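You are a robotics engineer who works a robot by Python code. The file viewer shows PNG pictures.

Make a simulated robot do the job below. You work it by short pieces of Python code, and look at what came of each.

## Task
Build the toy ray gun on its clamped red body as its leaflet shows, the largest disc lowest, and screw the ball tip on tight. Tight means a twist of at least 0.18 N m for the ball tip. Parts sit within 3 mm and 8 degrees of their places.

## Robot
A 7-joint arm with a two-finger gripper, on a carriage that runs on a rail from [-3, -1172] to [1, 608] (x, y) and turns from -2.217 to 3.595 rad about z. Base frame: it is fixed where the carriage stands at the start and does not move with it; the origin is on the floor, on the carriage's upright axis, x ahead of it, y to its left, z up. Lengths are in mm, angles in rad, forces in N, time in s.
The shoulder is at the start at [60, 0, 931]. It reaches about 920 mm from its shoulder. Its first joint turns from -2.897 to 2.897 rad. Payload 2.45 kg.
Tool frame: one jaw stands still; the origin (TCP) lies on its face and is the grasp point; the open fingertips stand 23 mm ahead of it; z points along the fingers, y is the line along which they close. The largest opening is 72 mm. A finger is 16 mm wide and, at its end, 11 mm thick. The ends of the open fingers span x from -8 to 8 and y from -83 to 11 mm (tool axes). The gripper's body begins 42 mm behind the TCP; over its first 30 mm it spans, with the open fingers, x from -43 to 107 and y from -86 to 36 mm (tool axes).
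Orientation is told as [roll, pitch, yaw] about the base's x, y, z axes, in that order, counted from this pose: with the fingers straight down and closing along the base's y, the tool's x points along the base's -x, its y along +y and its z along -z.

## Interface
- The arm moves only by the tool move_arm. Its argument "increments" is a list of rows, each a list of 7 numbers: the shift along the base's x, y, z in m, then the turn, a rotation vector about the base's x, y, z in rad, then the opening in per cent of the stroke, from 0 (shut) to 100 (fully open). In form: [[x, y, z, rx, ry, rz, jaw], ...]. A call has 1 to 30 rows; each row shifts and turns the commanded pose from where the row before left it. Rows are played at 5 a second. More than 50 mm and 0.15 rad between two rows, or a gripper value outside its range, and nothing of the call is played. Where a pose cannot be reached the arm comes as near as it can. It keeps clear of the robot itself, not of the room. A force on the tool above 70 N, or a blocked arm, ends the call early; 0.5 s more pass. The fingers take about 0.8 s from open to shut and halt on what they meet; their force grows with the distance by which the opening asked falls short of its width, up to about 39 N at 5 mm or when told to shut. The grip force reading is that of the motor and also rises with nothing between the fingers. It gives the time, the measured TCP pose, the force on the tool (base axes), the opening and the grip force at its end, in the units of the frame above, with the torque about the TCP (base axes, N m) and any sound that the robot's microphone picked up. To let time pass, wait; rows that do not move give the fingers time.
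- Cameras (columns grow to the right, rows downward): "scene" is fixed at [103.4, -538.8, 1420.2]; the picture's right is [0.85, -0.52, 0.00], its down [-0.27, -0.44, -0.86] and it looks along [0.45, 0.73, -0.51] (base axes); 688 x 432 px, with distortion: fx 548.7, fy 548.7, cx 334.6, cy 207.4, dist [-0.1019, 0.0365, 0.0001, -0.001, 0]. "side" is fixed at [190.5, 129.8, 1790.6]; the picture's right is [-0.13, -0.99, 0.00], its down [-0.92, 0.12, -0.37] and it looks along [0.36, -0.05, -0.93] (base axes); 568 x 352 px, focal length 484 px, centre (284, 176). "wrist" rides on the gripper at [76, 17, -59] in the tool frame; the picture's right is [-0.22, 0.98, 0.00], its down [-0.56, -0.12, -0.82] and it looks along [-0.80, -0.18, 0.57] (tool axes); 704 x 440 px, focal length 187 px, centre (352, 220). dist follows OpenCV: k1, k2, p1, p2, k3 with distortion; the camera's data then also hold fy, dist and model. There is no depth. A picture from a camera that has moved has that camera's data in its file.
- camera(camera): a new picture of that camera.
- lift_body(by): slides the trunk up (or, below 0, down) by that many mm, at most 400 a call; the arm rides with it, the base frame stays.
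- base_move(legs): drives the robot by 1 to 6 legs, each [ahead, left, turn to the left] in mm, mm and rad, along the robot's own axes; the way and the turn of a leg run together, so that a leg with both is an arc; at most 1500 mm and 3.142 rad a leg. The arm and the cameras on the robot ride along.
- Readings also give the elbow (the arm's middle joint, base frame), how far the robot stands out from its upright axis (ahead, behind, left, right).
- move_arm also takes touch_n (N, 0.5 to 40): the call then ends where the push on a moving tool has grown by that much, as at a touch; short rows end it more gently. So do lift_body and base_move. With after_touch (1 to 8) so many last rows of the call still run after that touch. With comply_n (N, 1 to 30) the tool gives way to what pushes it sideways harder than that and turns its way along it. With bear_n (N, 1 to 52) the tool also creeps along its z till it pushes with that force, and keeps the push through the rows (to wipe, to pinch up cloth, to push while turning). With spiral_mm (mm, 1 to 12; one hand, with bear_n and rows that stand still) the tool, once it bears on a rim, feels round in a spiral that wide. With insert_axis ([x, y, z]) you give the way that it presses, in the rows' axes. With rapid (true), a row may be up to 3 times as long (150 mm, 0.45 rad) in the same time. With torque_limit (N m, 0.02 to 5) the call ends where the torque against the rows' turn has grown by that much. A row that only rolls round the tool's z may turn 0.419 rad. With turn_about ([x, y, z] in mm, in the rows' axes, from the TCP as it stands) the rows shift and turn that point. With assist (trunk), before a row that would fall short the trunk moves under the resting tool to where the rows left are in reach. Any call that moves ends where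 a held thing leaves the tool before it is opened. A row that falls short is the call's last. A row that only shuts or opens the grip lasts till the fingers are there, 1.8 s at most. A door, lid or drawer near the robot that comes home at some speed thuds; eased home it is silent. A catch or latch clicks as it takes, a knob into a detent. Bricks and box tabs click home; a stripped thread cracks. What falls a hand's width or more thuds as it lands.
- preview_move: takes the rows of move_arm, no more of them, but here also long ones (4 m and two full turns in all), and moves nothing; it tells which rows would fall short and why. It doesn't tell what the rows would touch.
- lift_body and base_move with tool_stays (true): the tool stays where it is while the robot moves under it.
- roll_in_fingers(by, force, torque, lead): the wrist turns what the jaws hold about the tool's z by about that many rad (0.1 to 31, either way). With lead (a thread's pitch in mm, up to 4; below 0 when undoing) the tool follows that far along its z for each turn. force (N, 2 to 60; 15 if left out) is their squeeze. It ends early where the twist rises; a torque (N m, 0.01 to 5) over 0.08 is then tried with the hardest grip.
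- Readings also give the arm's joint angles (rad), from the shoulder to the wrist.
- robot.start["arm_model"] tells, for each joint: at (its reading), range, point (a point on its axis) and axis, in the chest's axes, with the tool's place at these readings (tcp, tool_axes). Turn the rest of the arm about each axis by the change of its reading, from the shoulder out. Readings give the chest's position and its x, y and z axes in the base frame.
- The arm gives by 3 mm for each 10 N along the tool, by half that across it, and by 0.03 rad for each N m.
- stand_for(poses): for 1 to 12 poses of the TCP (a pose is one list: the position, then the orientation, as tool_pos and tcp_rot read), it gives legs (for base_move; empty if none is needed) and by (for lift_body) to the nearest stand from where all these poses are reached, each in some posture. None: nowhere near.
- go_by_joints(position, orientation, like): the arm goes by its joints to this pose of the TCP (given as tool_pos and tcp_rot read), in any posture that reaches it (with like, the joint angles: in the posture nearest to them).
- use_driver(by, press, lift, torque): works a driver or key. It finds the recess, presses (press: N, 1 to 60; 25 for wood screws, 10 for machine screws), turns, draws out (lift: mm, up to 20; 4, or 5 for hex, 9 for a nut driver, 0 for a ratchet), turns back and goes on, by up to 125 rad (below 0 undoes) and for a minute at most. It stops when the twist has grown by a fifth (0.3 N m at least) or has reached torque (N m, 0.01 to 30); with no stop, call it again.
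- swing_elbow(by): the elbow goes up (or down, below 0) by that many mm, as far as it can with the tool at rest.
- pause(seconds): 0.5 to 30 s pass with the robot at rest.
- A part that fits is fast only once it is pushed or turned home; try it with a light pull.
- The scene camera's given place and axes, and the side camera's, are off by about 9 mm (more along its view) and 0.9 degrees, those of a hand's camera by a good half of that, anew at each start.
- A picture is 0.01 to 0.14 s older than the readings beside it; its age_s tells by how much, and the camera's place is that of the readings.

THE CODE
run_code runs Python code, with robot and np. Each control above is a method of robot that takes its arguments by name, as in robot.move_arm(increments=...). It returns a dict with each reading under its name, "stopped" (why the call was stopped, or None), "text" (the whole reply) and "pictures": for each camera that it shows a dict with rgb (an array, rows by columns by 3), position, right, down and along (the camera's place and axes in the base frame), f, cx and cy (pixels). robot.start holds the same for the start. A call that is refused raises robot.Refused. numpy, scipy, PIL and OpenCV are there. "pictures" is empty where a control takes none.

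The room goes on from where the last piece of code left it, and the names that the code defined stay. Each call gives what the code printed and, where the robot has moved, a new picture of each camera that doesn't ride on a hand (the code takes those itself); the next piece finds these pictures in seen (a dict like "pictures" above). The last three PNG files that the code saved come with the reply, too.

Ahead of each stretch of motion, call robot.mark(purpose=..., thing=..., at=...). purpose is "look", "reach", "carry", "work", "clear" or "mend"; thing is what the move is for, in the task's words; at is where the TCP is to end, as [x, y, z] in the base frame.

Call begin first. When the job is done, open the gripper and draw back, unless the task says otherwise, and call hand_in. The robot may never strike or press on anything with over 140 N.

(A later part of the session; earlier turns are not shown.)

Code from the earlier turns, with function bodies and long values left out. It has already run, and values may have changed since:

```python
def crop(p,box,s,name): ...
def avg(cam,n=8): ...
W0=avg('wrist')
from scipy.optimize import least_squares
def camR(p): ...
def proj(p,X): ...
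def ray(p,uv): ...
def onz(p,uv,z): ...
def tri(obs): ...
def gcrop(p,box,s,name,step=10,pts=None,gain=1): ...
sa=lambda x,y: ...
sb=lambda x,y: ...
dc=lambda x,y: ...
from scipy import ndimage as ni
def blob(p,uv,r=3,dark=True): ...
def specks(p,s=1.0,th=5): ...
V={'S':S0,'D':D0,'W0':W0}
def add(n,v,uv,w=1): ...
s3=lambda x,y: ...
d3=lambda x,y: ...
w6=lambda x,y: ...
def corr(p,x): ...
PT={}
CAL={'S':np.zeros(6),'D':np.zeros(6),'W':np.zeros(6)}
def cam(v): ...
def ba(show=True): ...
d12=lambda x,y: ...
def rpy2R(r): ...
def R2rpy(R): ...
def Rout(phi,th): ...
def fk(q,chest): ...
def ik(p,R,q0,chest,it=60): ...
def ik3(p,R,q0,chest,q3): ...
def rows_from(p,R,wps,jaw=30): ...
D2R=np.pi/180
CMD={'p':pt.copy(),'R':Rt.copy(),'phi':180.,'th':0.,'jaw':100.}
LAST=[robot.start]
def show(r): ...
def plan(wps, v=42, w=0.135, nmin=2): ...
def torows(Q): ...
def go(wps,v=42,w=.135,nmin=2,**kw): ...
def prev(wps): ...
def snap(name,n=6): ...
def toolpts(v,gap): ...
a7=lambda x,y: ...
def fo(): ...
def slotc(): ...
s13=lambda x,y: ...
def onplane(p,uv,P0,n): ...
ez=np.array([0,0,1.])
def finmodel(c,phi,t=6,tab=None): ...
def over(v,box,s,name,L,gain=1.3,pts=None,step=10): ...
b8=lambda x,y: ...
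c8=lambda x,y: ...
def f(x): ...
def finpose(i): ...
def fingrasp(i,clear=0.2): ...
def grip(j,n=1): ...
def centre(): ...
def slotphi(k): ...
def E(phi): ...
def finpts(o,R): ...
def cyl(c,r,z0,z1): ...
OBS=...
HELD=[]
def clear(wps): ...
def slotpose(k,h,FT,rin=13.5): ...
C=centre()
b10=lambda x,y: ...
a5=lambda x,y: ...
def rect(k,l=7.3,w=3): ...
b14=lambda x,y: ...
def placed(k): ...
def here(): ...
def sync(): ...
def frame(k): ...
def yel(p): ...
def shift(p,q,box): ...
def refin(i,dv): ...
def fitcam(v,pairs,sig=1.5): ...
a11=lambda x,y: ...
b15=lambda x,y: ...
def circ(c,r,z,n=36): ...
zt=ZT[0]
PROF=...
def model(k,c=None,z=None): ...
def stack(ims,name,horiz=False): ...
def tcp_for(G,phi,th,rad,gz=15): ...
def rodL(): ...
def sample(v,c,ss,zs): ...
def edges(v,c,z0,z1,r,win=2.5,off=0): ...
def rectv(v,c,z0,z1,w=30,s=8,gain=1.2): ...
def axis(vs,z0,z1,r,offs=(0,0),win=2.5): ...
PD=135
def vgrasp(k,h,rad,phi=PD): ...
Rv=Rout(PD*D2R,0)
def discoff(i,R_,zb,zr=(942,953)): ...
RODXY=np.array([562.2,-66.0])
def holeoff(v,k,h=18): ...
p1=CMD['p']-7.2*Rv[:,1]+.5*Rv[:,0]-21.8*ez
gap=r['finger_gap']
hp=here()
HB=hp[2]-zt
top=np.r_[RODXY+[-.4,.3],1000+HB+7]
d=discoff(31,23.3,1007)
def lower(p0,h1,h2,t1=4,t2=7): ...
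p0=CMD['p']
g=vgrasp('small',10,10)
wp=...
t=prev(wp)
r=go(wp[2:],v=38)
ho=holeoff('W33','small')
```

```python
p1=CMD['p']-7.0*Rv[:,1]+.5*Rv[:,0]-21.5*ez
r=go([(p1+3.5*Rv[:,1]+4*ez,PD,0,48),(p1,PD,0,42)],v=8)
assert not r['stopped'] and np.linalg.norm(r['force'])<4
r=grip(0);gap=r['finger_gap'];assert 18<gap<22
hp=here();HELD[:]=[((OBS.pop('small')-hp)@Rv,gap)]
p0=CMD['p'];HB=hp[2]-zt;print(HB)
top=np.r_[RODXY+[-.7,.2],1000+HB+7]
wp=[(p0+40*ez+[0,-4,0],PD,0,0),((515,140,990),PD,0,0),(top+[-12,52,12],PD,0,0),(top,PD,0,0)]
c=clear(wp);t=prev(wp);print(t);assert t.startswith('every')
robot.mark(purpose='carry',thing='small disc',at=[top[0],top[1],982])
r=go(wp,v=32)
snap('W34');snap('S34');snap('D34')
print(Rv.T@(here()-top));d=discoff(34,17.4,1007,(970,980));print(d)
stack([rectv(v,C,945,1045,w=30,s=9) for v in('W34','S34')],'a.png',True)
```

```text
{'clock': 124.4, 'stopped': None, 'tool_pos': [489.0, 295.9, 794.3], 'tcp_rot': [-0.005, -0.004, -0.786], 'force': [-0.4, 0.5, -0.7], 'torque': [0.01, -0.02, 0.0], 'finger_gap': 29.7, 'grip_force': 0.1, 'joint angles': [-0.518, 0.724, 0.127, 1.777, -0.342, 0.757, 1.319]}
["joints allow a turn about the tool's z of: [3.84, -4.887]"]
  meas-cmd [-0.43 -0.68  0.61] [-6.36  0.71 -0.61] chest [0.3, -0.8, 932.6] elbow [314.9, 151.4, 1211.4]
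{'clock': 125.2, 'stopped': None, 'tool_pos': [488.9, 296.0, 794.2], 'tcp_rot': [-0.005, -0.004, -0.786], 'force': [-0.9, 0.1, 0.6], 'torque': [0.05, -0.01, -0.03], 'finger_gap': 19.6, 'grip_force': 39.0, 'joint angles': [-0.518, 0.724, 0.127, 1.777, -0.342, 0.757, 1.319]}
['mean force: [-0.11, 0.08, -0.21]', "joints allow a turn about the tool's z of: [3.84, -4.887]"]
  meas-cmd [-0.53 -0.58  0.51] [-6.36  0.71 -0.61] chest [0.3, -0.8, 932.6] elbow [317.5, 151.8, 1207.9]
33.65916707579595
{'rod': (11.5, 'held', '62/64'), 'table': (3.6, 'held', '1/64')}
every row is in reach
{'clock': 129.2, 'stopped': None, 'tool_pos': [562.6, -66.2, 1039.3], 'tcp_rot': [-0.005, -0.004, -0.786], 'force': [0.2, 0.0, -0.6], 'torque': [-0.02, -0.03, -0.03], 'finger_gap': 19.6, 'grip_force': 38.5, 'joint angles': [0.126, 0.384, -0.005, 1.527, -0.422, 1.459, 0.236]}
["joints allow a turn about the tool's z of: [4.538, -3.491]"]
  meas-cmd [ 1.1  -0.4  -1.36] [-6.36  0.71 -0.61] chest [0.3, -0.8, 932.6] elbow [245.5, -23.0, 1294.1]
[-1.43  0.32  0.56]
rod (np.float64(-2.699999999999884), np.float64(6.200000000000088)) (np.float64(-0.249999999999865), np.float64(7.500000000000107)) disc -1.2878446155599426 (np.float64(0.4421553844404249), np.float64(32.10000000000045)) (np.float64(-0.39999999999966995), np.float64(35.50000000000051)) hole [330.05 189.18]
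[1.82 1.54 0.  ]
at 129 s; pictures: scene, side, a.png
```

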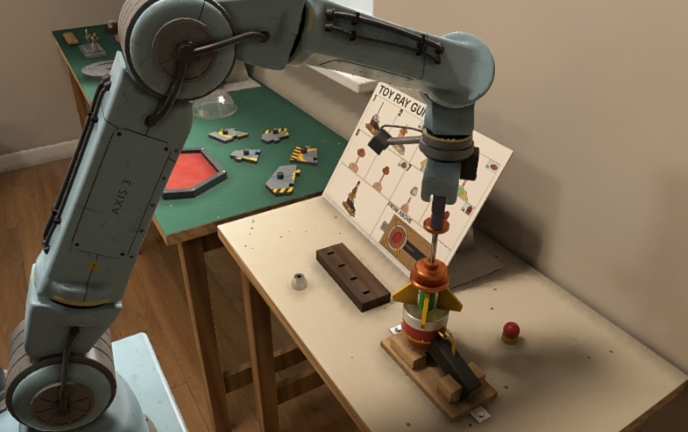

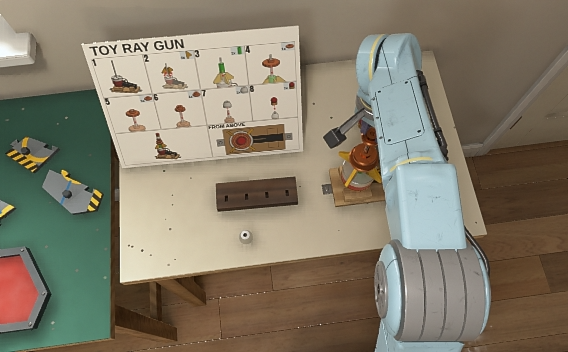

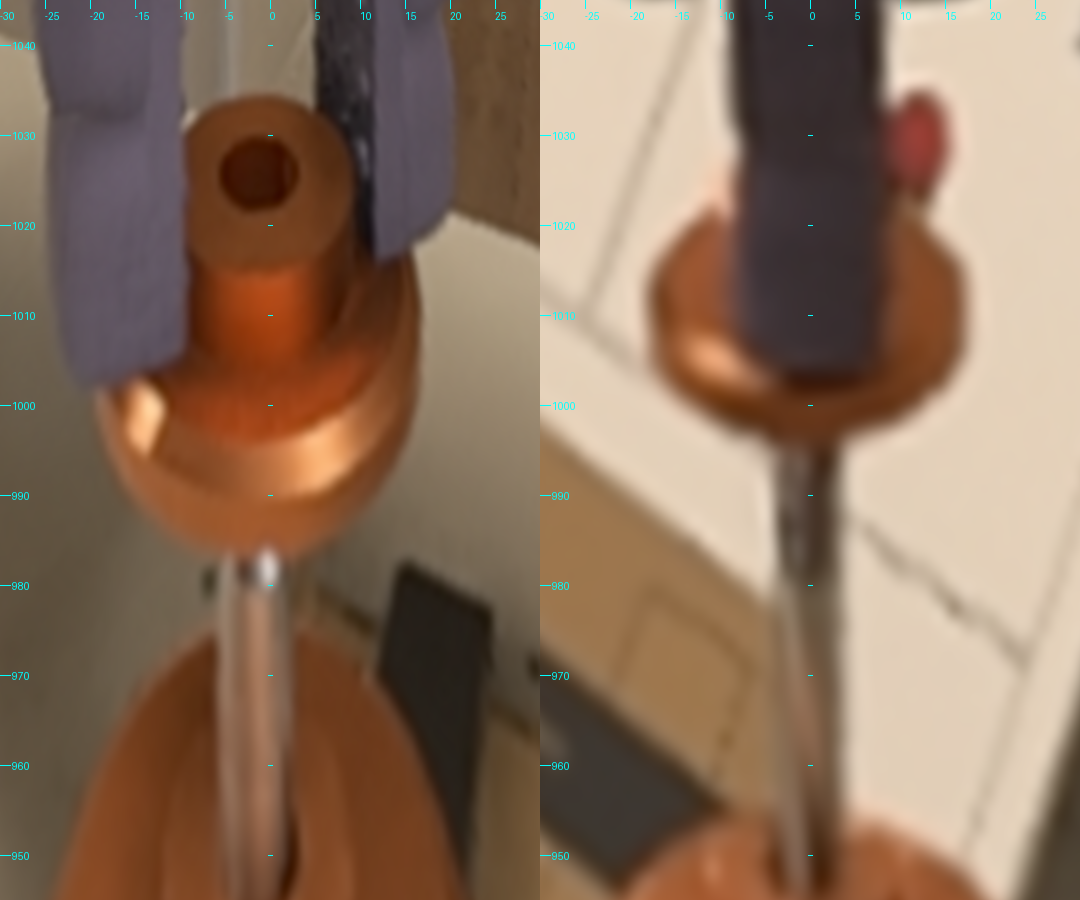

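```python
p0=CMD['p']+[.3,.1,0]
r=lower(p0,14,60)
print(here())
snap('W35');snap('S35')
stack([rectv(v,C,885,1025,w=35,s=7) for v in('W35','S35')],'a.png',True)
stack([rectv(v,PT['cone'],750,795,w=22,s=12) for v in('W15','S')],'b.png',True)
```

```text
{'clock': 131.1, 'stopped': None, 'tool_pos': [561.4, -66.1, 1027.7], 'tcp_rot': [-0.005, -0.004, -0.786], 'force': [0.0, 0.0, 0.5], 'torque': [0.01, -0.03, 0.01], 'finger_gap': 19.6, 'grip_force': 39.2, 'joint angles': [0.124, 0.393, -0.007, 1.555, -0.407, 1.414, 0.253]}
["joints allow a turn about the tool's z of: [4.538, -3.665]"]
  meas-cmd [-0.4  -0.4   1.04] [-6.36  0.71 -0.61] chest [0.3, -0.8, 932.6] elbow [248.7, -23.8, 1292.4]
{'clock': 133.9, 'stopped': None, 'tool_pos': [562.9, -65.4, 983.0], 'tcp_rot': [-0.005, -0.004, -0.786], 'force': [0.0, 0.2, 2.5], 'torque': [-0.02, 0.03, -0.04], 'finger_gap': 19.6, 'grip_force': 39.0, 'joint angles': [0.124, 0.428, -0.007, 1.642, -0.353, 1.26, 0.307]}
["joints allow a turn about the tool's z of: [4.538, -3.665]"]
  meas-cmd [1.1  0.3  2.34] [-6.36  0.71 -0.61] chest [0.2, -0.8, 932.7] elbow [264.1, -24.1, 1281.8]
[562.14 -66.33 982.4 ]
at 134 s; pictures: scene, side, a.png, b.png
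```

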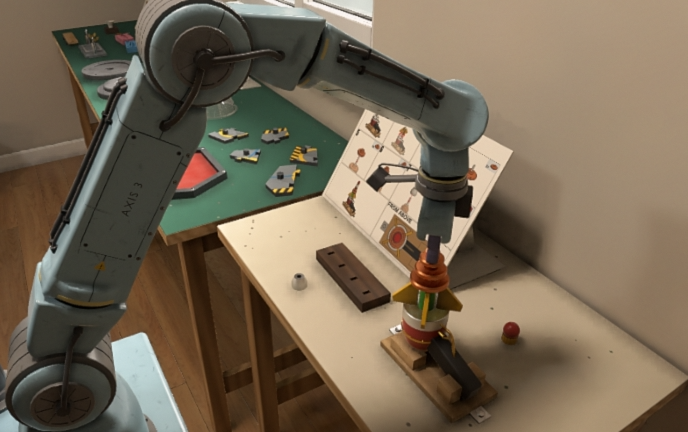

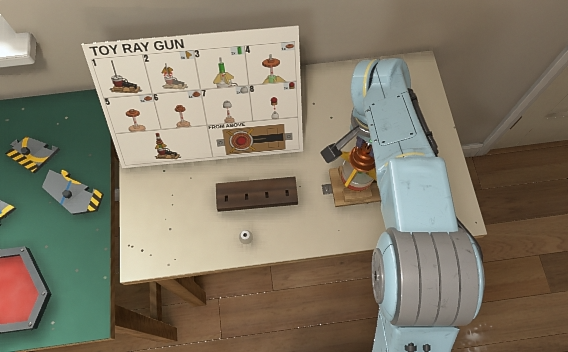

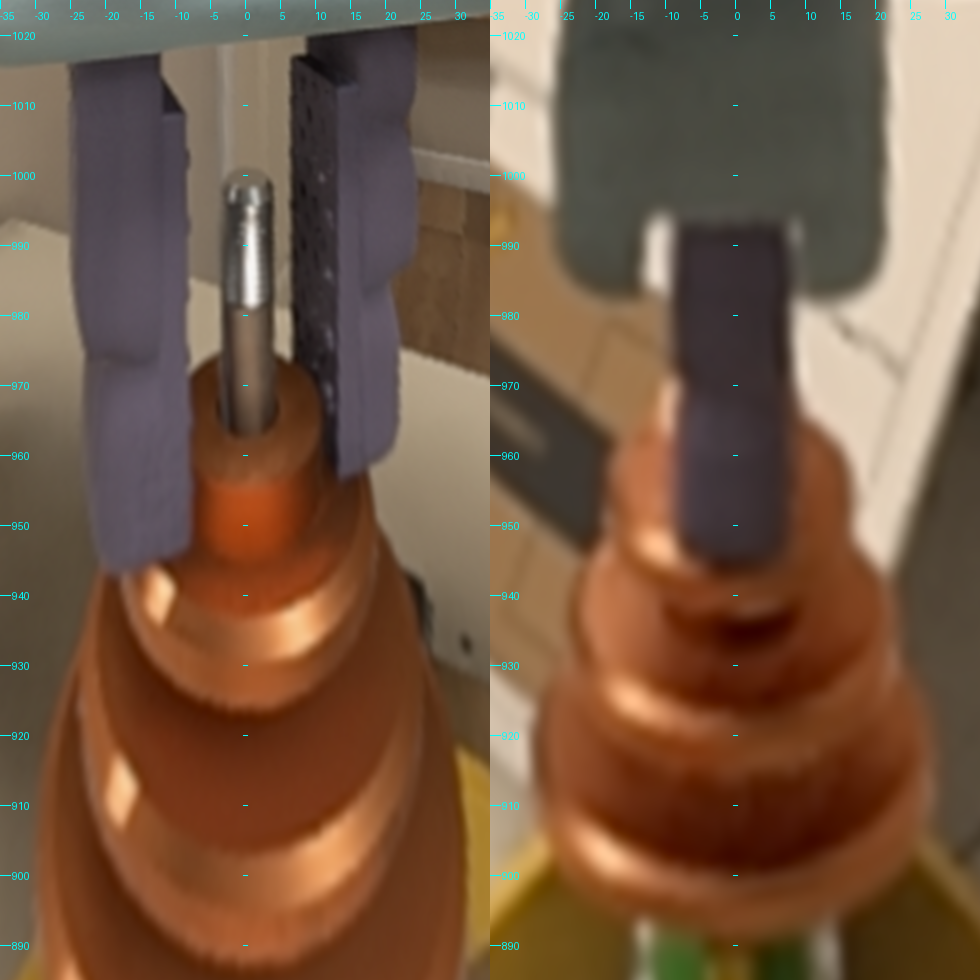

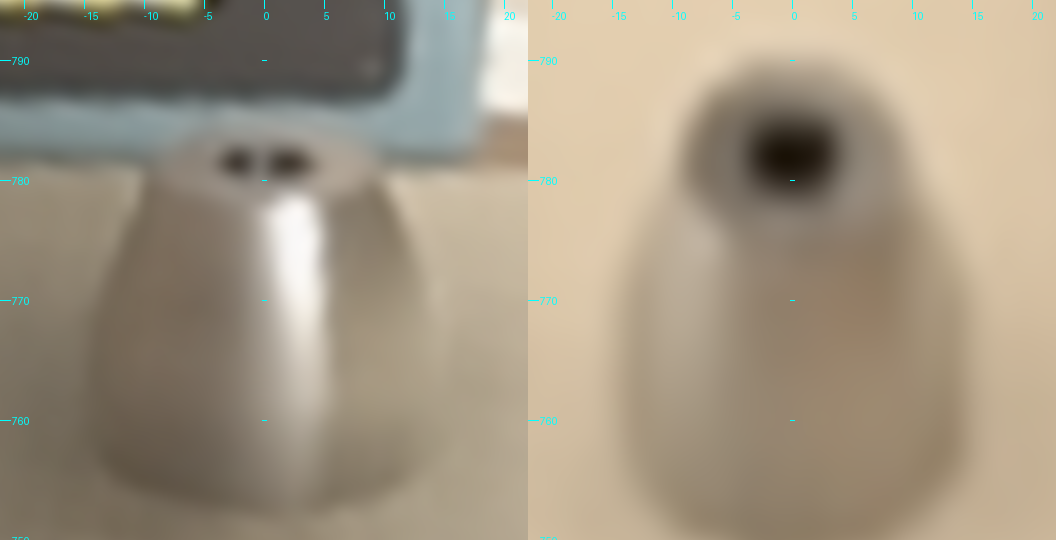

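```python
HELD.clear();CMD['p']=CMD['p']+[.4,0,.5];p0=CMD['p']
PROF['cone']=[(14.8,0),(14.8,7),(9.5,22)]
g=vgrasp('cone',2,14.8)
wp=[(p0+3*Rv[:,1]+2*Rv[:,0]+11*ez,PD,0,46),(p0+3*Rv[:,1]+42*Rv[:,0]+17*ez,PD,0,50),((497,85,940),PD,0,62),(g+7*Rv[:,1]+60*ez+[1,-10,0],PD,0,62),(g+7*Rv[:,1]+30*ez,PD,0,62)]
t=prev(wp);print(t);assert t.startswith('every')
robot.mark(purpose='clear',thing='small disc',at=wp[1][0].tolist())
grip(44);OBS['d3']=np.vstack([cyl(C,17.5,948.8,955.8),cyl(C,10,955.8,966.8)]);clear(wp);r=go(wp[:2],v=18)
assert clear(wp[2:])>8
robot.mark(purpose='reach',thing='silver cone',at=g.tolist())
r=go(wp[2:],v=38)
snap('W36');snap('S36');snap('D36')
ho=holeoff('W36','cone',22);print(Rv.T@(here()-g),ho)
over('W36',(250,80,430,260),5,'a.png',model('cone'),gain=1.2)
over('S36',(380,220,480,345),8,'b.png',model('small',C,948.8),gain=1.3)
```

```text
every row is in reach
{'clock': 134.4, 'stopped': None, 'tool_pos': [561.9, -66.9, 981.5], 'tcp_rot': [-0.005, -0.004, -0.786], 'force': [0.2, -0.2, 0.8], 'torque': [-0.01, 0.01, -0.01], 'finger_gap': 31.9, 'grip_force': 0.2, 'joint angles': [0.124, 0.428, -0.007, 1.644, -0.351, 1.258, 0.307]}
['mean force: [0.39, -0.18, 1.5]', "joints allow a turn about the tool's z of: [4.538, -3.665]"]
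  meas-cmd [-0.3  -1.2   0.34] [-6.36  0.71 -0.61] chest [0.3, -0.8, 932.6] elbow [264.1, -24.1, 1281.8]
{'rod': (7.7, 'ff', '1/48'), 'cone': (12.7, 'ff', '48/48'), 'table': (32.0, 'ff', '48/48'), 'rack': (28.6, 'ff', '48/48'), 'd1': (30.6, 'ff', '1/48'), 'd2': (12.2, 'ff', '1/48'), 'd3': (1.8, 'ff', '1/48')}
{'clock': 135.8, 'stopped': None, 'tool_pos': [533.8, -32.7, 999.7], 'tcp_rot': [-0.005, -0.004, -0.786], 'force': [0.8, -0.4, -0.7], 'torque': [-0.02, -0.04, 0.01], 'finger_gap': 34.6, 'grip_force': 0.0, 'joint angles': [0.068, 0.342, 0.002, 1.728, -0.356, 1.26, 0.372]}
["joints allow a turn about the tool's z of: [4.712, -3.84]"]
  meas-cmd [-0.82  1.18  1.54] [-6.36  0.71 -0.61] chest [0.3, -0.8, 932.6] elbow [231.1, -12.1, 1302.8]
{'rod': (34.4, 'ff', '1/41'), 'cone': (12.7, 'ff', '41/41'), 'table': (32.0, 'ff', '41/41'), 'rack': (28.6, 'ff', '41/41'), 'd2': (38.4, 'ff', '1/41'), 'd3': (28.3, 'ff', '1/41')}
{'clock': 138.4, 'stopped': None, 'tool_pos': [483.2, 196.3, 815.4], 'tcp_rot': [-0.004, -0.004, -0.788], 'force': [-0.4, 0.3, -0.1], 'torque': [-0.01, -0.01, -0.03], 'finger_gap': 43.7, 'grip_force': 0.0, 'joint angles': [-0.372, 0.595, 0.087, 1.972, -0.272, 0.675, 1.14]}
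["joints allow a turn about the tool's z of: [4.189, -4.712]"]
  meas-cmd [-0.86 -1.13  0.21] [-5.66  0.01 -2.61] chest [0.4, -0.8, 932.7] elbow [301.9, 97.7, 1247.6]
[ -0.43   6.19 -29.45] [  1.06 -21.05  31.69]
at 138 s; pictures: scene, side, a.png, b.png
```

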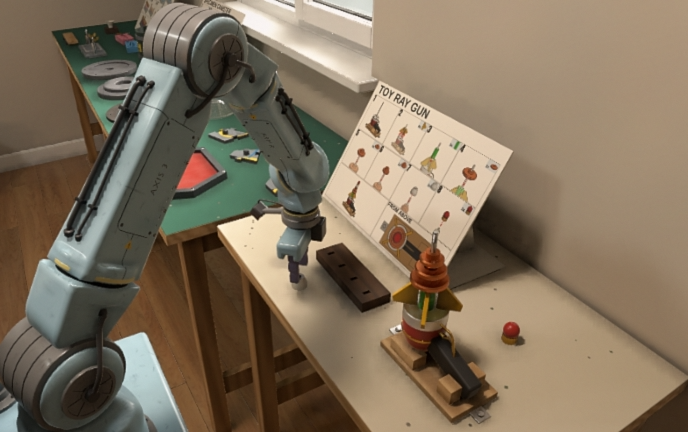

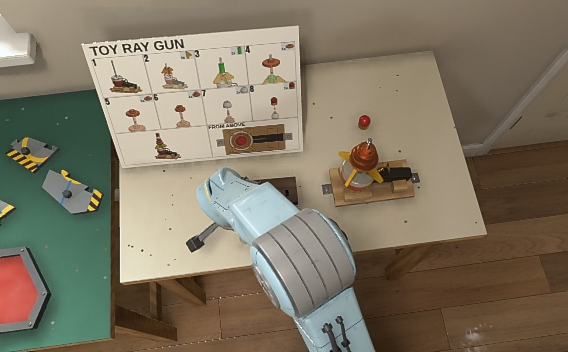

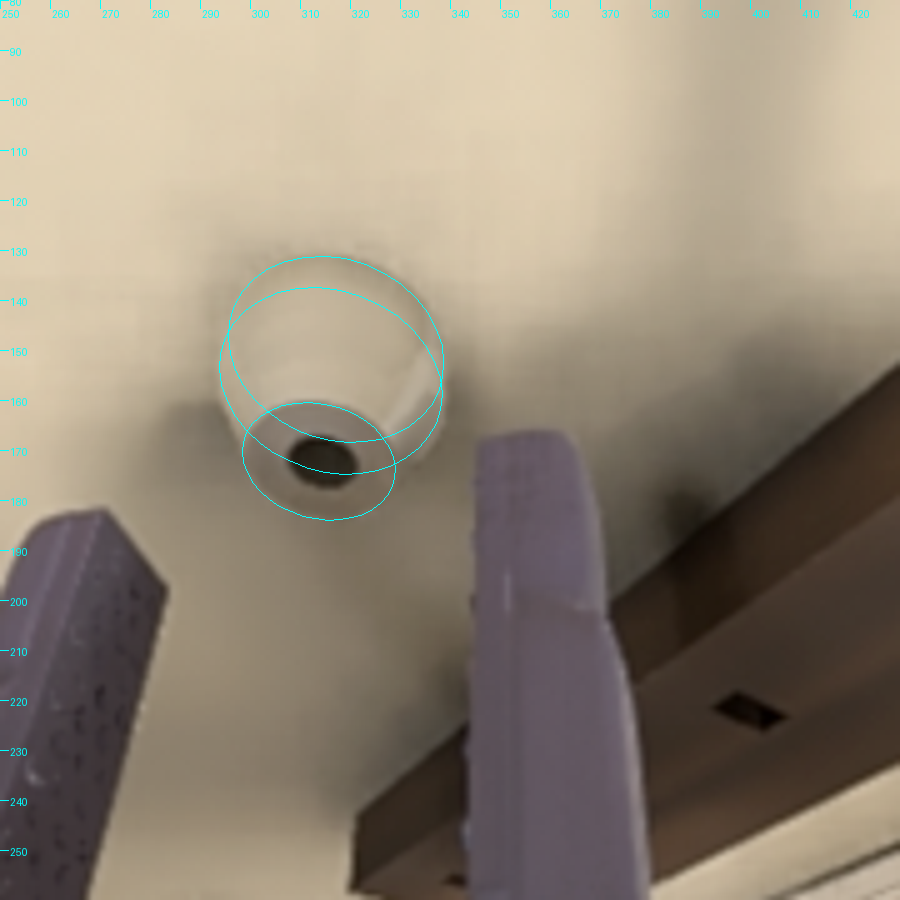

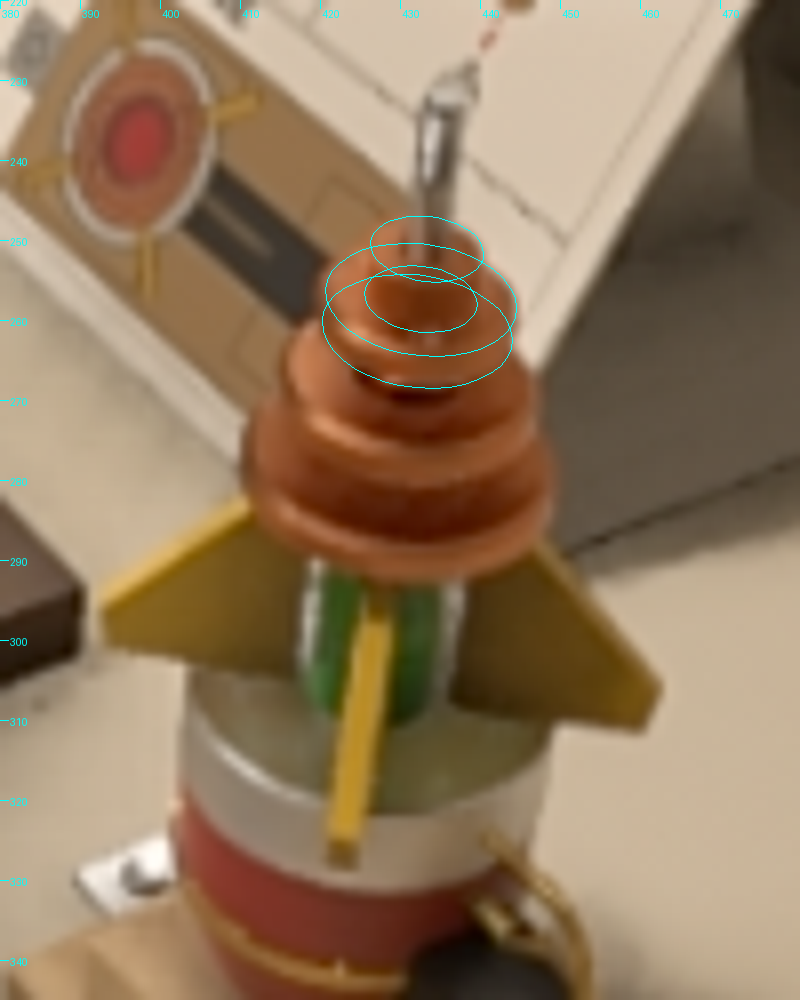

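```python
p1=CMD['p']-5.6*Rv[:,1]+.4*Rv[:,0]-29.8*ez
r=go([(p1+3.5*Rv[:,1]+5*ez,PD,0,60),(p1,PD,0,55)],v=6,touch_n=5)
assert np.linalg.norm(r['force'])<5
r=grip(0);gap=r['finger_gap'];assert 27<gap<32
hp=here();HELD[:]=[((OBS.pop('cone')-hp)@Rv,gap)]
p0=CMD['p'];HB=hp[2]-zt;print(HB)
top=np.r_[RODXY+[-.7,.2],1000+HB+7]+(gap-19.6)/2*Rv[:,1]
wp=[(p0+40*ez+[0,-3,0],PD,0,0),((508,90,985),PD,0,0),(top+[-16,46,12],PD,0,0),(top,PD,0,0)]
c=clear(wp);t=prev(wp);print(t);assert t.startswith('every')
robot.mark(purpose='carry',thing='silver cone',at=[top[0],top[1],992])
r=go(wp,v=30)
snap('W37');snap('S37');snap('D37')
print(Rv.T@(here()-top))
print(edges('S37',C,1006,1011,14.8))
stack([rectv(v,C,955,1045,w=30,s=10) for v in('W37','S37')],'a.png',True)
```

```text
{'clock': 140.5, 'stopped': None, 'tool_pos': [479.4, 194.0, 783.9], 'tcp_rot': [-0.004, -0.004, -0.788], 'force': [0.4, 0.9, 1.0], 'torque': [-0.01, -0.02, 0.01], 'finger_gap': 39.8, 'grip_force': 0.1, 'joint angles': [-0.379, 0.646, 0.075, 2.0, -0.253, 0.579, 1.169]}
["joints allow a turn about the tool's z of: [4.189, -4.887]"]
  meas-cmd [-0.42  0.25 -1.49] [-5.66  0.01 -2.61] chest [0.4, -0.8, 932.7] elbow [314.3, 102.3, 1232.5]
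{'clock': 141.4, 'stopped': None, 'tool_pos': [480.0, 193.9, 785.8], 'tcp_rot': [-0.004, -0.004, -0.788], 'force': [-0.1, -0.4, 0.2], 'torque': [-0.01, 0.03, 0.01], 'finger_gap': 28.9, 'grip_force': 38.6, 'joint angles': [-0.379, 0.646, 0.075, 2.0, -0.255, 0.581, 1.169]}
['mean force: [-0.12, -0.38, -0.11]', "joints allow a turn about the tool's z of: [4.189, -4.887]"]
  meas-cmd [0.18 0.15 0.41] [-5.66  0.01 -2.61] chest [0.3, -0.8, 932.7] elbow [314.3, 102.3, 1232.5]
24.300582005847104
{'rod': (11.5, 'held', '52/54'), 'table': (3.8, 'held', '1/54'), 'rack': (31.0, 'ff', '2/54')}
every row is in reach
{'clock': 145.0, 'stopped': None, 'tool_pos': [564.0, -62.6, 1031.3], 'tcp_rot': [-0.004, -0.004, -0.788], 'force': [-0.6, -0.6, -0.1], 'torque': [0.0, -0.03, -0.03], 'finger_gap': 28.9, 'grip_force': 39.4, 'joint angles': [0.105, 0.394, -0.026, 1.538, -0.405, 1.431, 0.248]}
["joints allow a turn about the tool's z of: [4.538, -3.665]"]
  meas-cmd [-0.79 -0.09 -0.  ] [-5.66  0.01 -2.61] chest [0.4, -0.8, 932.7] elbow [247.6, -20.7, 1293.4]
[-0.17  0.19  0.46]
(np.float64(-0.32499999999970797), np.float64(29.750000000000426), array([ 0.72, -0.69]))
at 145 s; pictures: scene, side, a.png
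```

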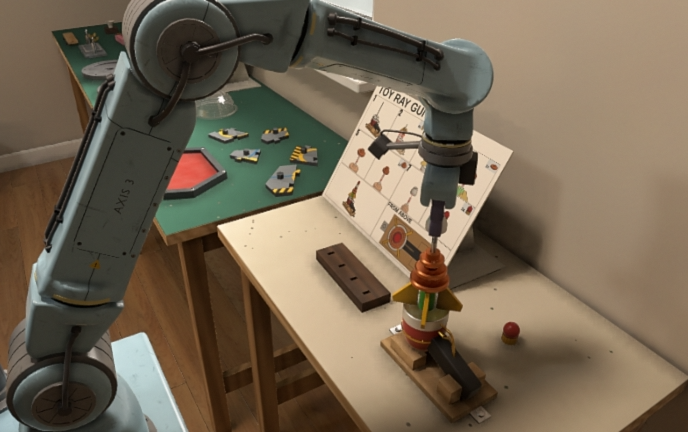

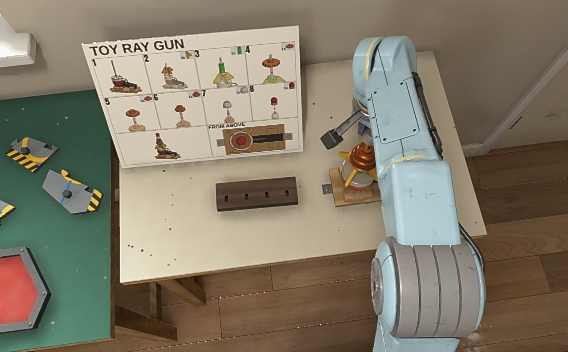

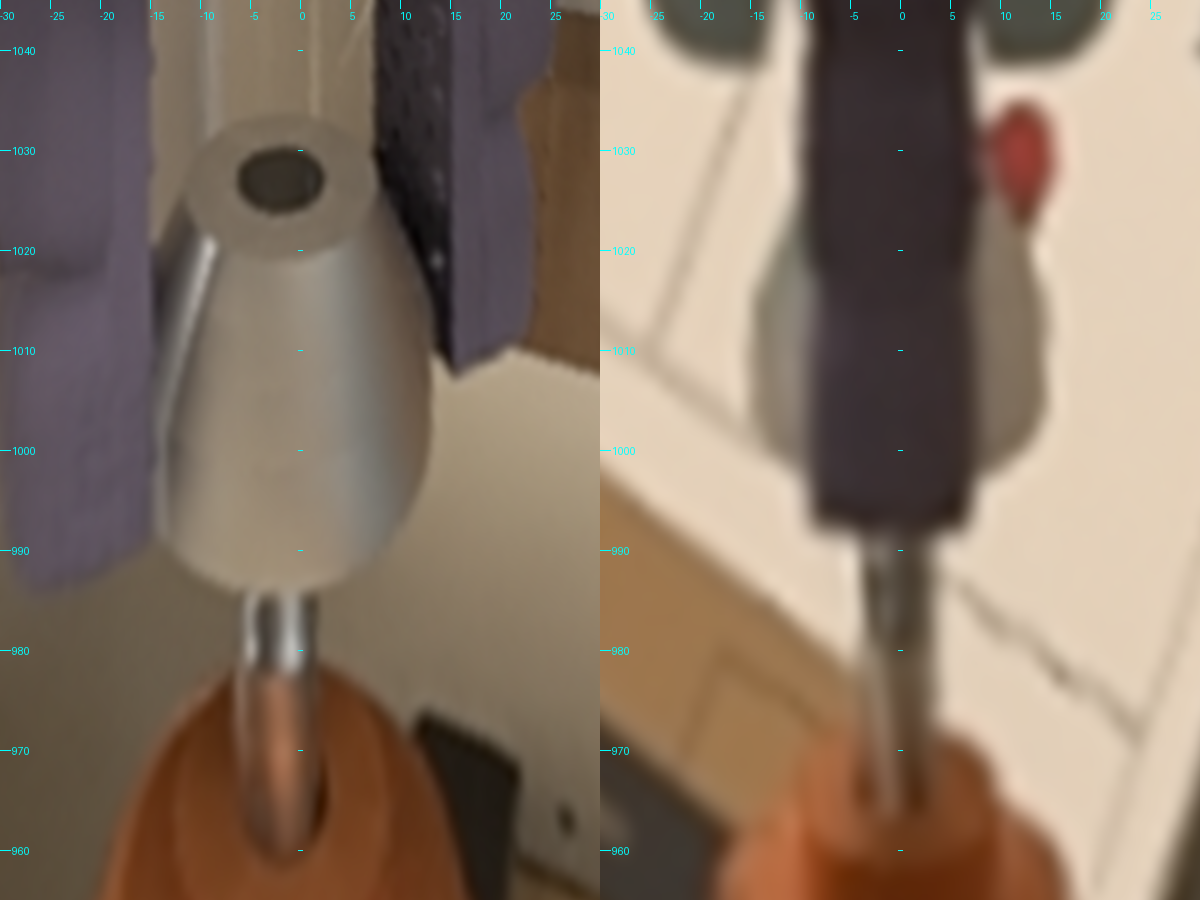

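```python
p0=CMD['p']+[.2,0,0]
r=lower(p0,14,42)
print(here())
snap('W38');snap('S38')
stack([rectv(v,C,925,1025,w=30,s=9) for v in('W38','S38')],'a.png',True)
stack([rectv(v,PT['ball'],745,805,w=22,s=9) for v in('W38','W1','S')],'b.png',True)
```

```text
{'clock': 146.9, 'stopped': None, 'tool_pos': [563.3, -62.5, 1017.8], 'tcp_rot': [-0.004, -0.004, -0.788], 'force': [-0.4, -0.2, -0.1], 'torque': [0.0, 0.02, 0.04], 'finger_gap': 28.9, 'grip_force': 38.6, 'joint angles': [0.134, 0.405, 0.019, 1.567, -0.407, 1.382, 0.283]}
["joints allow a turn about the tool's z of: [4.538, -3.665]"]
  meas-cmd [-1.69  0.01  0.5 ] [-5.66  0.01 -2.61] chest [0.3, -0.8, 932.5] elbow [255.5, -25.9, 1290.0]
{'clock': 149.5, 'stopped': "stopped in row 9: the force on the tool changed by as much as was asked; the commanded pose now lies on the row's line, as far along as the tool got", 'tool_pos': [564.3, -61.6, 992.4], 'tcp_rot': [-0.006, -0.004, -0.788], 'force': [-0.3, -0.3, 0.2], 'torque': [-0.01, 0.0, -0.02], 'finger_gap': 28.9, 'grip_force': 38.8, 'joint angles': [0.134, 0.424, 0.019, 1.616, -0.379, 1.299, 0.314]}
["joints allow a turn about the tool's z of: [4.538, -3.665]", "stopped in row 9: the force on the tool changed by as much as was asked; the commanded pose now lies on the row's line, as far along as the tool got"]
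  meas-cmd [-0.69  0.91  3.1 ] [-7.07  1.42 -2.61] chest [0.3, -0.8, 932.4] elbow [260.4, -26.6, 1283.8]
[564.8  -62.44 991.86]
at 149 s; pictures: scene, side, a.png, b.png
```

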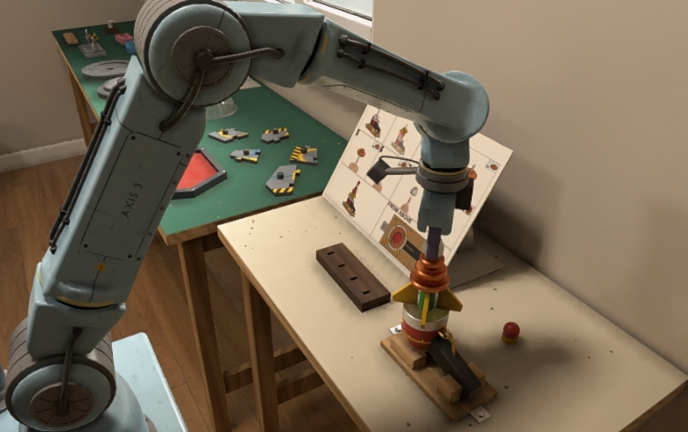

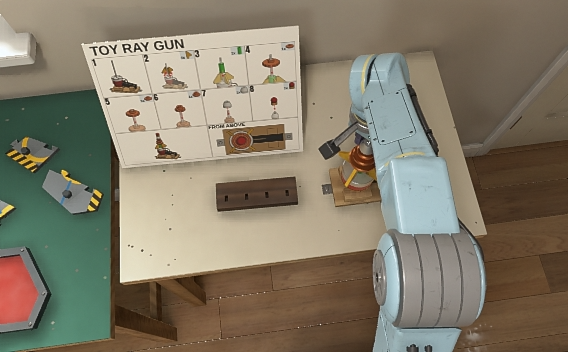

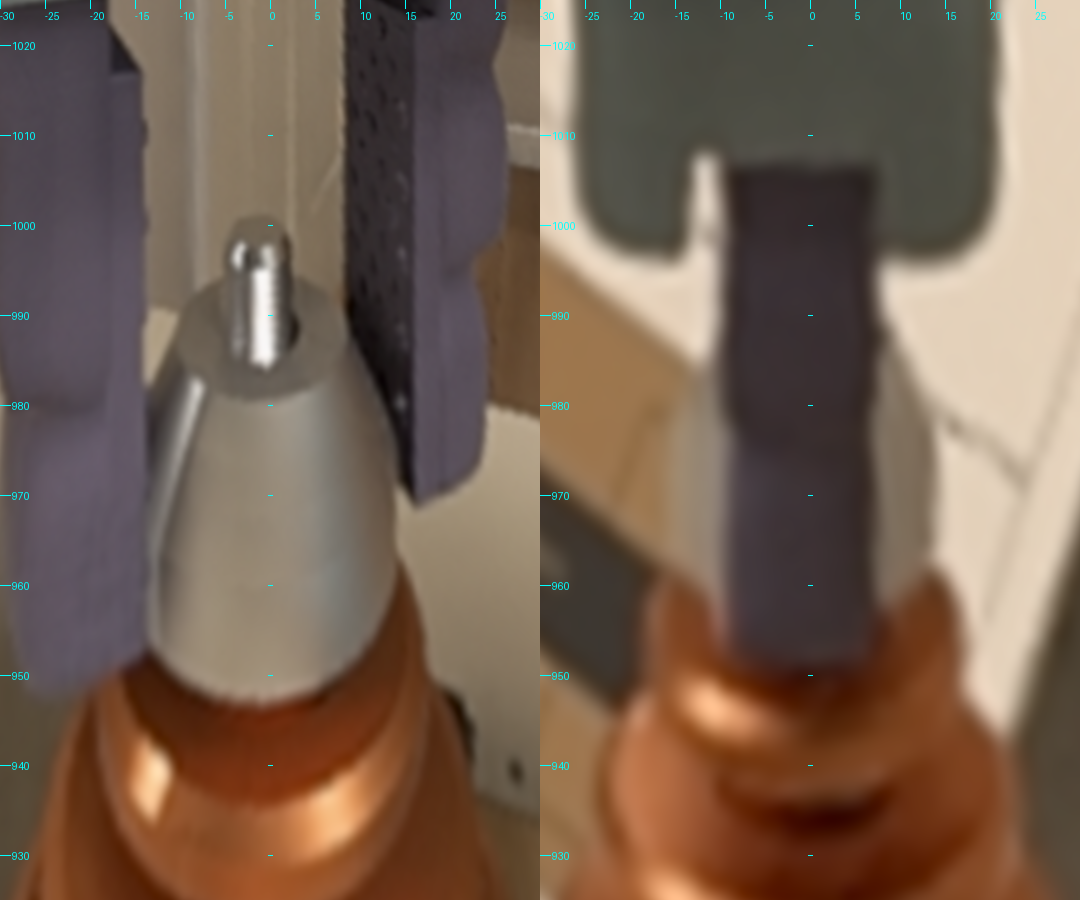

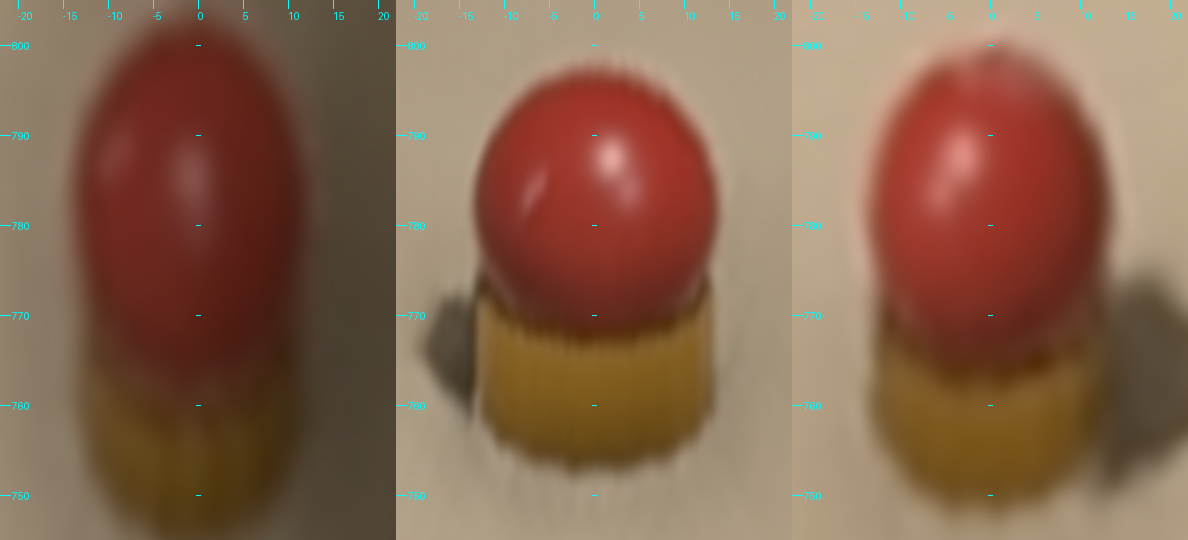

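```python
HELD.clear();p0=CMD['p']
PROF['ball']=[(13,0),(13,13),(13.5,22)]
PB=235;Rb=Rout(PB*D2R,0)
g=vgrasp('ball',3,13.4,PB)
OBS['gungrip']=np.array([[x,y,z] for x in (535,554,573) for y in np.arange(-205,-100,8.) for z in (800,835 if y<-160 else 862)])
wp=[(p0+3*Rv[:,1]+10*ez,PD,0,56),(p0+4*Rv[:,1]+42*ez-6*Rv[:,0],PD+3,0,58),((660,-105,1000),185,0,60),(g+7*Rb[:,1]+95*ez,PB-6,0,60),(g+7*Rb[:,1]+42*ez,PB,0,60)]
t=prev(wp+[(g,PB,0,60)]);print(t);assert t.startswith('every')
robot.mark(purpose='clear',thing='silver cone',at=wp[1][0].tolist())
grip(55);OBS['c']=np.vstack([cyl(C,14.8,966.8,974),cyl(C,10,974,988.8)]);clear(wp);r=go(wp[:2],v=18)
assert clear(wp[2:])>8
robot.mark(purpose='reach',thing='ball tip',at=g.tolist())
r=go(wp[2:],v=38)
snap('W39');snap('S39');snap('D39')
print(Rb.T@(here()-g))
over('W39',(250,80,430,260),5,'a.png',model('ball'),gain=1.2)
gcrop(V['S39'],(380,210,540,360),6,'b.png',gain=1.3)
```

```text
every row is in reach
{'clock': 150.3, 'stopped': None, 'tool_pos': [564.3, -61.5, 992.4], 'tcp_rot': [-0.004, -0.004, -0.788], 'force': [1.0, 1.0, 0.6], 'torque': [0.02, 0.0, 0.0], 'finger_gap': 39.8, 'grip_force': 0.1, 'joint angles': [0.134, 0.424, 0.019, 1.616, -0.377, 1.299, 0.314]}
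['mean force: [0.01, 0.44, -0.36]', "joints allow a turn about the tool's z of: [4.538, -3.665]"]
  meas-cmd [0.  0.1 0. ] [-5.66  0.01 -2.61] chest [0.3, -0.8, 932.5] elbow [260.4, -26.6, 1283.8]
{'rod': (12.5, 'ff', '1/55'), 'ball': (11.7, 'ff', '55/55'), 'd2': (24.2, 'ff', '1/55'), 'd3': (8.4, 'ff', '1/55'), 'gungrip': (35.9, 'cam', '55/55'), 'c': (1.8, 'ff', '1/55')}
{'clock': 151.8, 'stopped': None, 'tool_pos': [573.5, -63.3, 1034.2], 'tcp_rot': [-0.006, -0.005, -0.729], 'force': [0.0, 0.3, 0.0], 'torque': [-0.03, -0.01, 0.03], 'finger_gap': 42.8, 'grip_force': 0.2, 'joint angles': [0.138, 0.41, 0.026, 1.504, -0.436, 1.454, 0.202]}
["joints allow a turn about the tool's z of: [4.538, -3.491]"]
  meas-cmd [ 2.13 -0.29 -0.2 ] [-7.81  0.28  4.02] chest [0.3, -0.8, 932.5] elbow [254.4, -27.1, 1287.6]
{'rod': (20.0, 'ff', '1/50'), 'ball': (11.7, 'ff', '50/50'), 'gungrip': (35.9, 'cam', '50/50'), 'c': (24.6, 'ff', '1/50')}
{'clock': 155.5, 'stopped': None, 'tool_pos': [687.8, -114.9, 826.7], 'tcp_rot': [-0.006, 0.0, 0.96], 'force': [-0.9, 0.1, -0.3], 'torque': [0.05, -0.01, -0.01], 'finger_gap': 42.8, 'grip_force': 0.2, 'joint angles': [0.351, 0.93, 0.332, 1.232, -0.644, 1.201, -1.272]}
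["joints allow a turn about the tool's z of: [5.934, -1.92]"]
  meas-cmd [ 0.74 -0.52 -1.49] [-3.44 -4.92  0.07] chest [0.2, -0.8, 932.5] elbow [392.9, -109.9, 1145.3]
[ -0.23   6.38 -40.06]
at 155 s; pictures: scene, side, a.png, b.png
```

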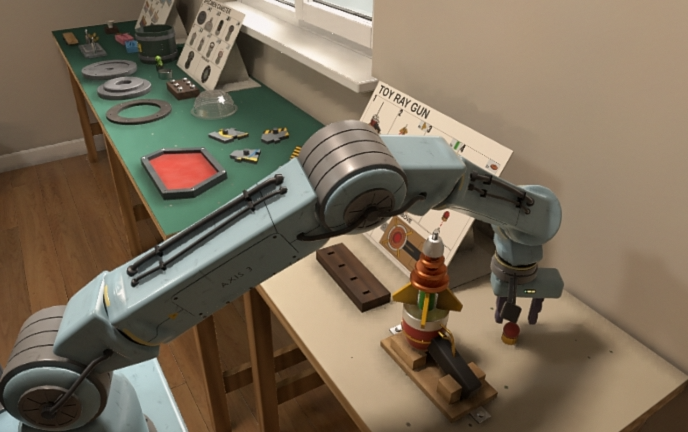

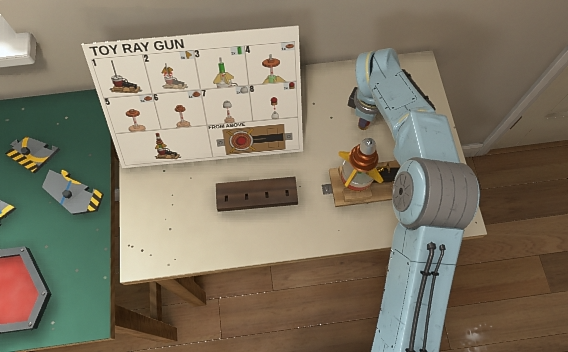

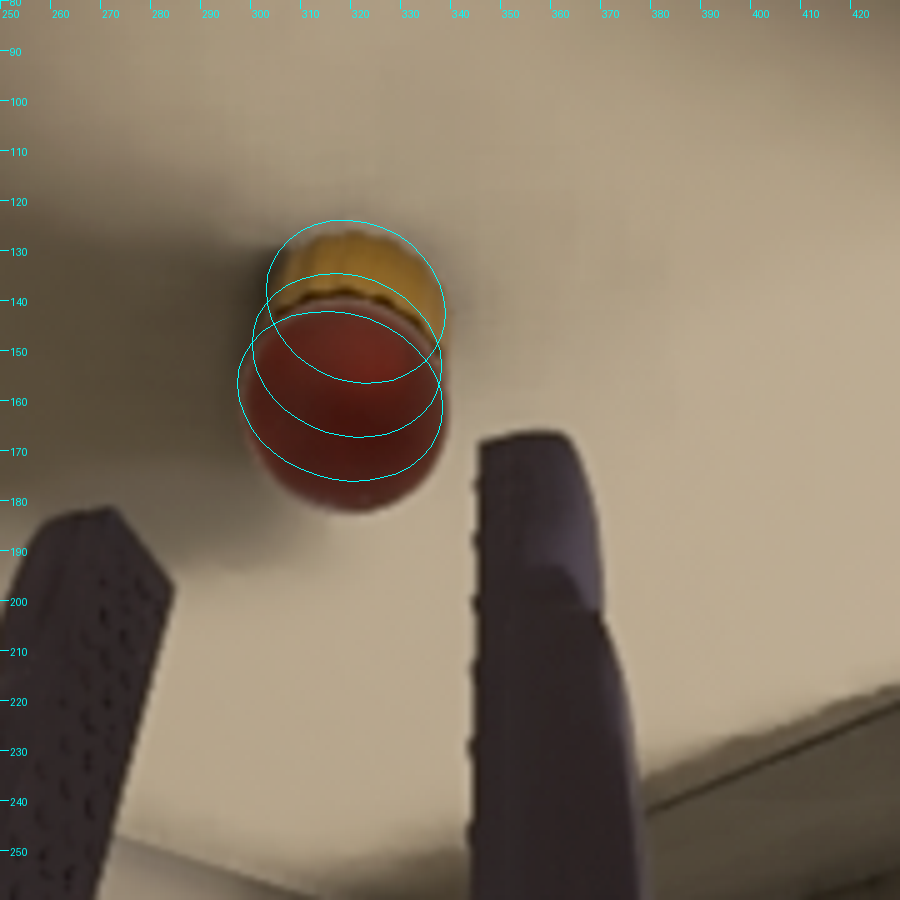

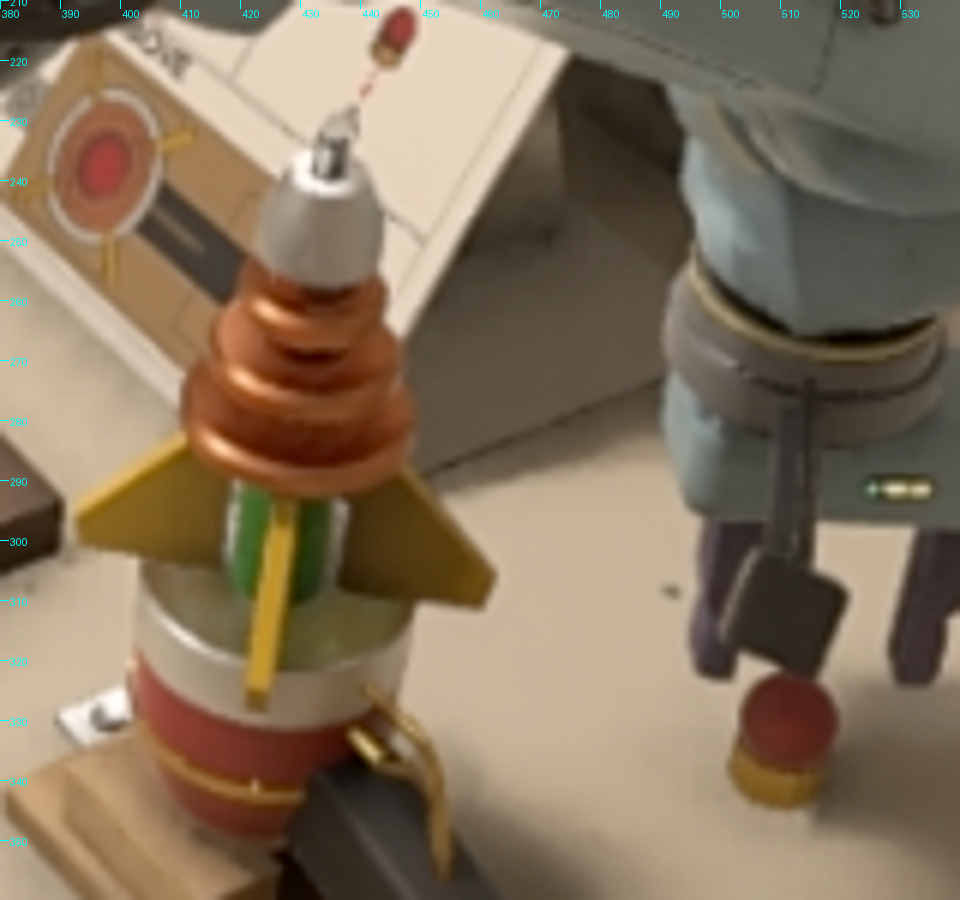

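```python
def toolcam():
    ws=[v for v in V if v[0]=='W']
    pos=np.mean([V[v]['tR'].T@(V[v]['position']-V[v]['tp']) for v in ws],0);M=np.mean([camR(V[v])@V[v]['tR'] for v in ws],0)
    return corr(dict(position=pos,right=M[0],down=M[1],along=M[2],f=W0['f'],cx=352,cy=220),CAL['W']),pos
TC,HM=toolcam();print(HM)
def spherefit(v,uv0,r0):
    a=V[v]['rgb'].astype(float);red=(a[...,0]-a[...,1])/(a.sum(2)+10);P=[]
    for an in np.linspace(0,2*np.pi,60,endpoint=False):
        rr=np.arange(r0-5,r0+5,.1);u=uv0[0]+rr*np.cos(an);w=uv0[1]+rr*np.sin(an)
        s=ni.map_coordinates(red,[w-.5,u-.5],order=1);gd=np.gradient(ni.gaussian_filter1d(s,6));i=gd.argmin();P.append((u[i],w[i]))
    D=np.array([ray(TC,p) for p in P])
    s=least_squares(lambda x:(np.arccos(D@ray(TC,x[:2]))-x[2])*187,[*uv0,r0/200],loss='cauchy',f_scale=.3);return s.x
x=spherefit('W39',(319.3,161.8),21);print(x)
tz=np.mean([LAST[0]['tool_pos'][2],(V['W39']['position']-V['W39']['tR']@HM)[2]]);print(tz)
X=onz(TC,x[:2],tz-zt-22);print(X,np.linalg.norm(X-TC['position'])*np.sin(x[2]))
```

```text
[ 76.33  17.34 -59.66]
[319.61 162.42   0.1 ]
826.474384104506
[ -1.49 -19.07  44.29] 12.85528728408009
at 155 s; pictures: none, as the robot has not moved
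```

```python
p1=CMD['p']-5.6*Rb[:,1]-1.1*Rb[:,0]-40.2*ez
r=go([(p1+4*Rb[:,1]+12*ez,PB,0,58),(p1,PB,0,50)],v=9)
assert not r['stopped'] and np.linalg.norm(r['force'])<4
r=grip(0);gap=r['finger_gap'];assert 24<gap<28
snap('W40');x=spherefit('W40',proj(TC,[0,-13,4])[0],25);hp=here();HB=(hp[2]+r['tool_pos'][2])/2-zt
X=onz(TC,x[:2],HB-22);print(HB,x,X,np.linalg.norm(X-TC['position'])*np.sin(x[2]))
HELD[:]=[((OBS.pop('ball')-hp)@Rb,gap)]
PS=300;p0=CMD['p']
top=tcp_for([C[0]+.3,C[1]+.3,0],PS,0,13);top[2]=999+HB+7
wp=[(p0+45*ez,PB+3,0,0),((655,-118,975),275,0,0),(top+[42,-12,14],PS-2,0,0),(top,PS,0,0)]
c=clear(wp);t=prev(wp);print(t);assert t.startswith('every')
robot.mark(purpose='carry',thing='ball tip',at=(top-8*ez).tolist())
r=go(wp,v=30)
snap('W41');snap('S41');snap('D41')
print(here()-top)
stack([rectv(v,C,960,1050,w=30,s=10) for v in('W41','S41')],'a.png',True)
```

```text
{'clock': 157.1, 'stopped': None, 'tool_pos': [691.9, -118.3, 787.7], 'tcp_rot': [-0.002, 0.001, 0.959], 'force': [0.6, 0.4, 1.1], 'torque': [-0.02, -0.01, -0.01], 'finger_gap': 35.4, 'grip_force': 0.1, 'joint angles': [0.346, 0.997, 0.321, 1.223, -0.639, 1.136, -1.243]}
["joints allow a turn about the tool's z of: [5.934, -1.92]"]
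  meas-cmd [-0.37 -1.61 -0.29] [-1.97 -1.06 -0.93] chest [0.3, -0.8, 932.5] elbow [402.3, -108.6, 1122.1]
{'clock': 157.9, 'stopped': None, 'tool_pos': [692.3, -118.7, 787.8], 'tcp_rot': [-0.002, 0.001, 0.959], 'force': [0.2, 0.0, -0.9], 'torque': [0.0, 0.0, 0.0], 'finger_gap': 25.6, 'grip_force': 38.9, 'joint angles': [0.346, 0.997, 0.321, 1.222, -0.639, 1.138, -1.244]}
['mean force: [-0.17, 0.2, 0.17]', "joints allow a turn about the tool's z of: [5.934, -1.92]"]
  meas-cmd [ 0.03 -2.01 -0.19] [-1.97 -1.06 -0.93] chest [0.3, -0.8, 932.5] elbow [402.3, -108.6, 1122.1]
27.58824553486579 [321.62 202.73   0.13] [  1.15 -13.15   5.59] 13.077725145845216
{'rod': (10.3, 'held', '45/46'), 'table': (2.9, 'held', '1/46'), 'd3': (39.1, 'held', '46/46'), 'gungrip': (32.9, 'cam', '1/46'), 'c': (17.2, 'held', '46/46')}
every row is in reach
{'clock': 161.2, 'stopped': None, 'tool_pos': [542.2, -80.1, 1031.6], 'tcp_rot': [-0.004, 0.001, 2.094], 'force': [-1.2, 1.2, -0.2], 'torque': [0.0, 0.02, 0.01], 'finger_gap': 25.6, 'grip_force': 39.3, 'joint angles': [0.63, 0.405, 0.648, 1.609, -0.668, 1.435, -2.438]}
["joints allow a turn about the tool's z of: [6.283, -0.698]"]
  meas-cmd [-1.13 -0.41 -1.99] [ 1.13 -3.96 -0.39] chest [0.3, -0.8, 932.0] elbow [224.9, -91.0, 1291.1]
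[-0.72 -0.03 -1.27]
at 161 s; pictures: scene, side, a.png
```

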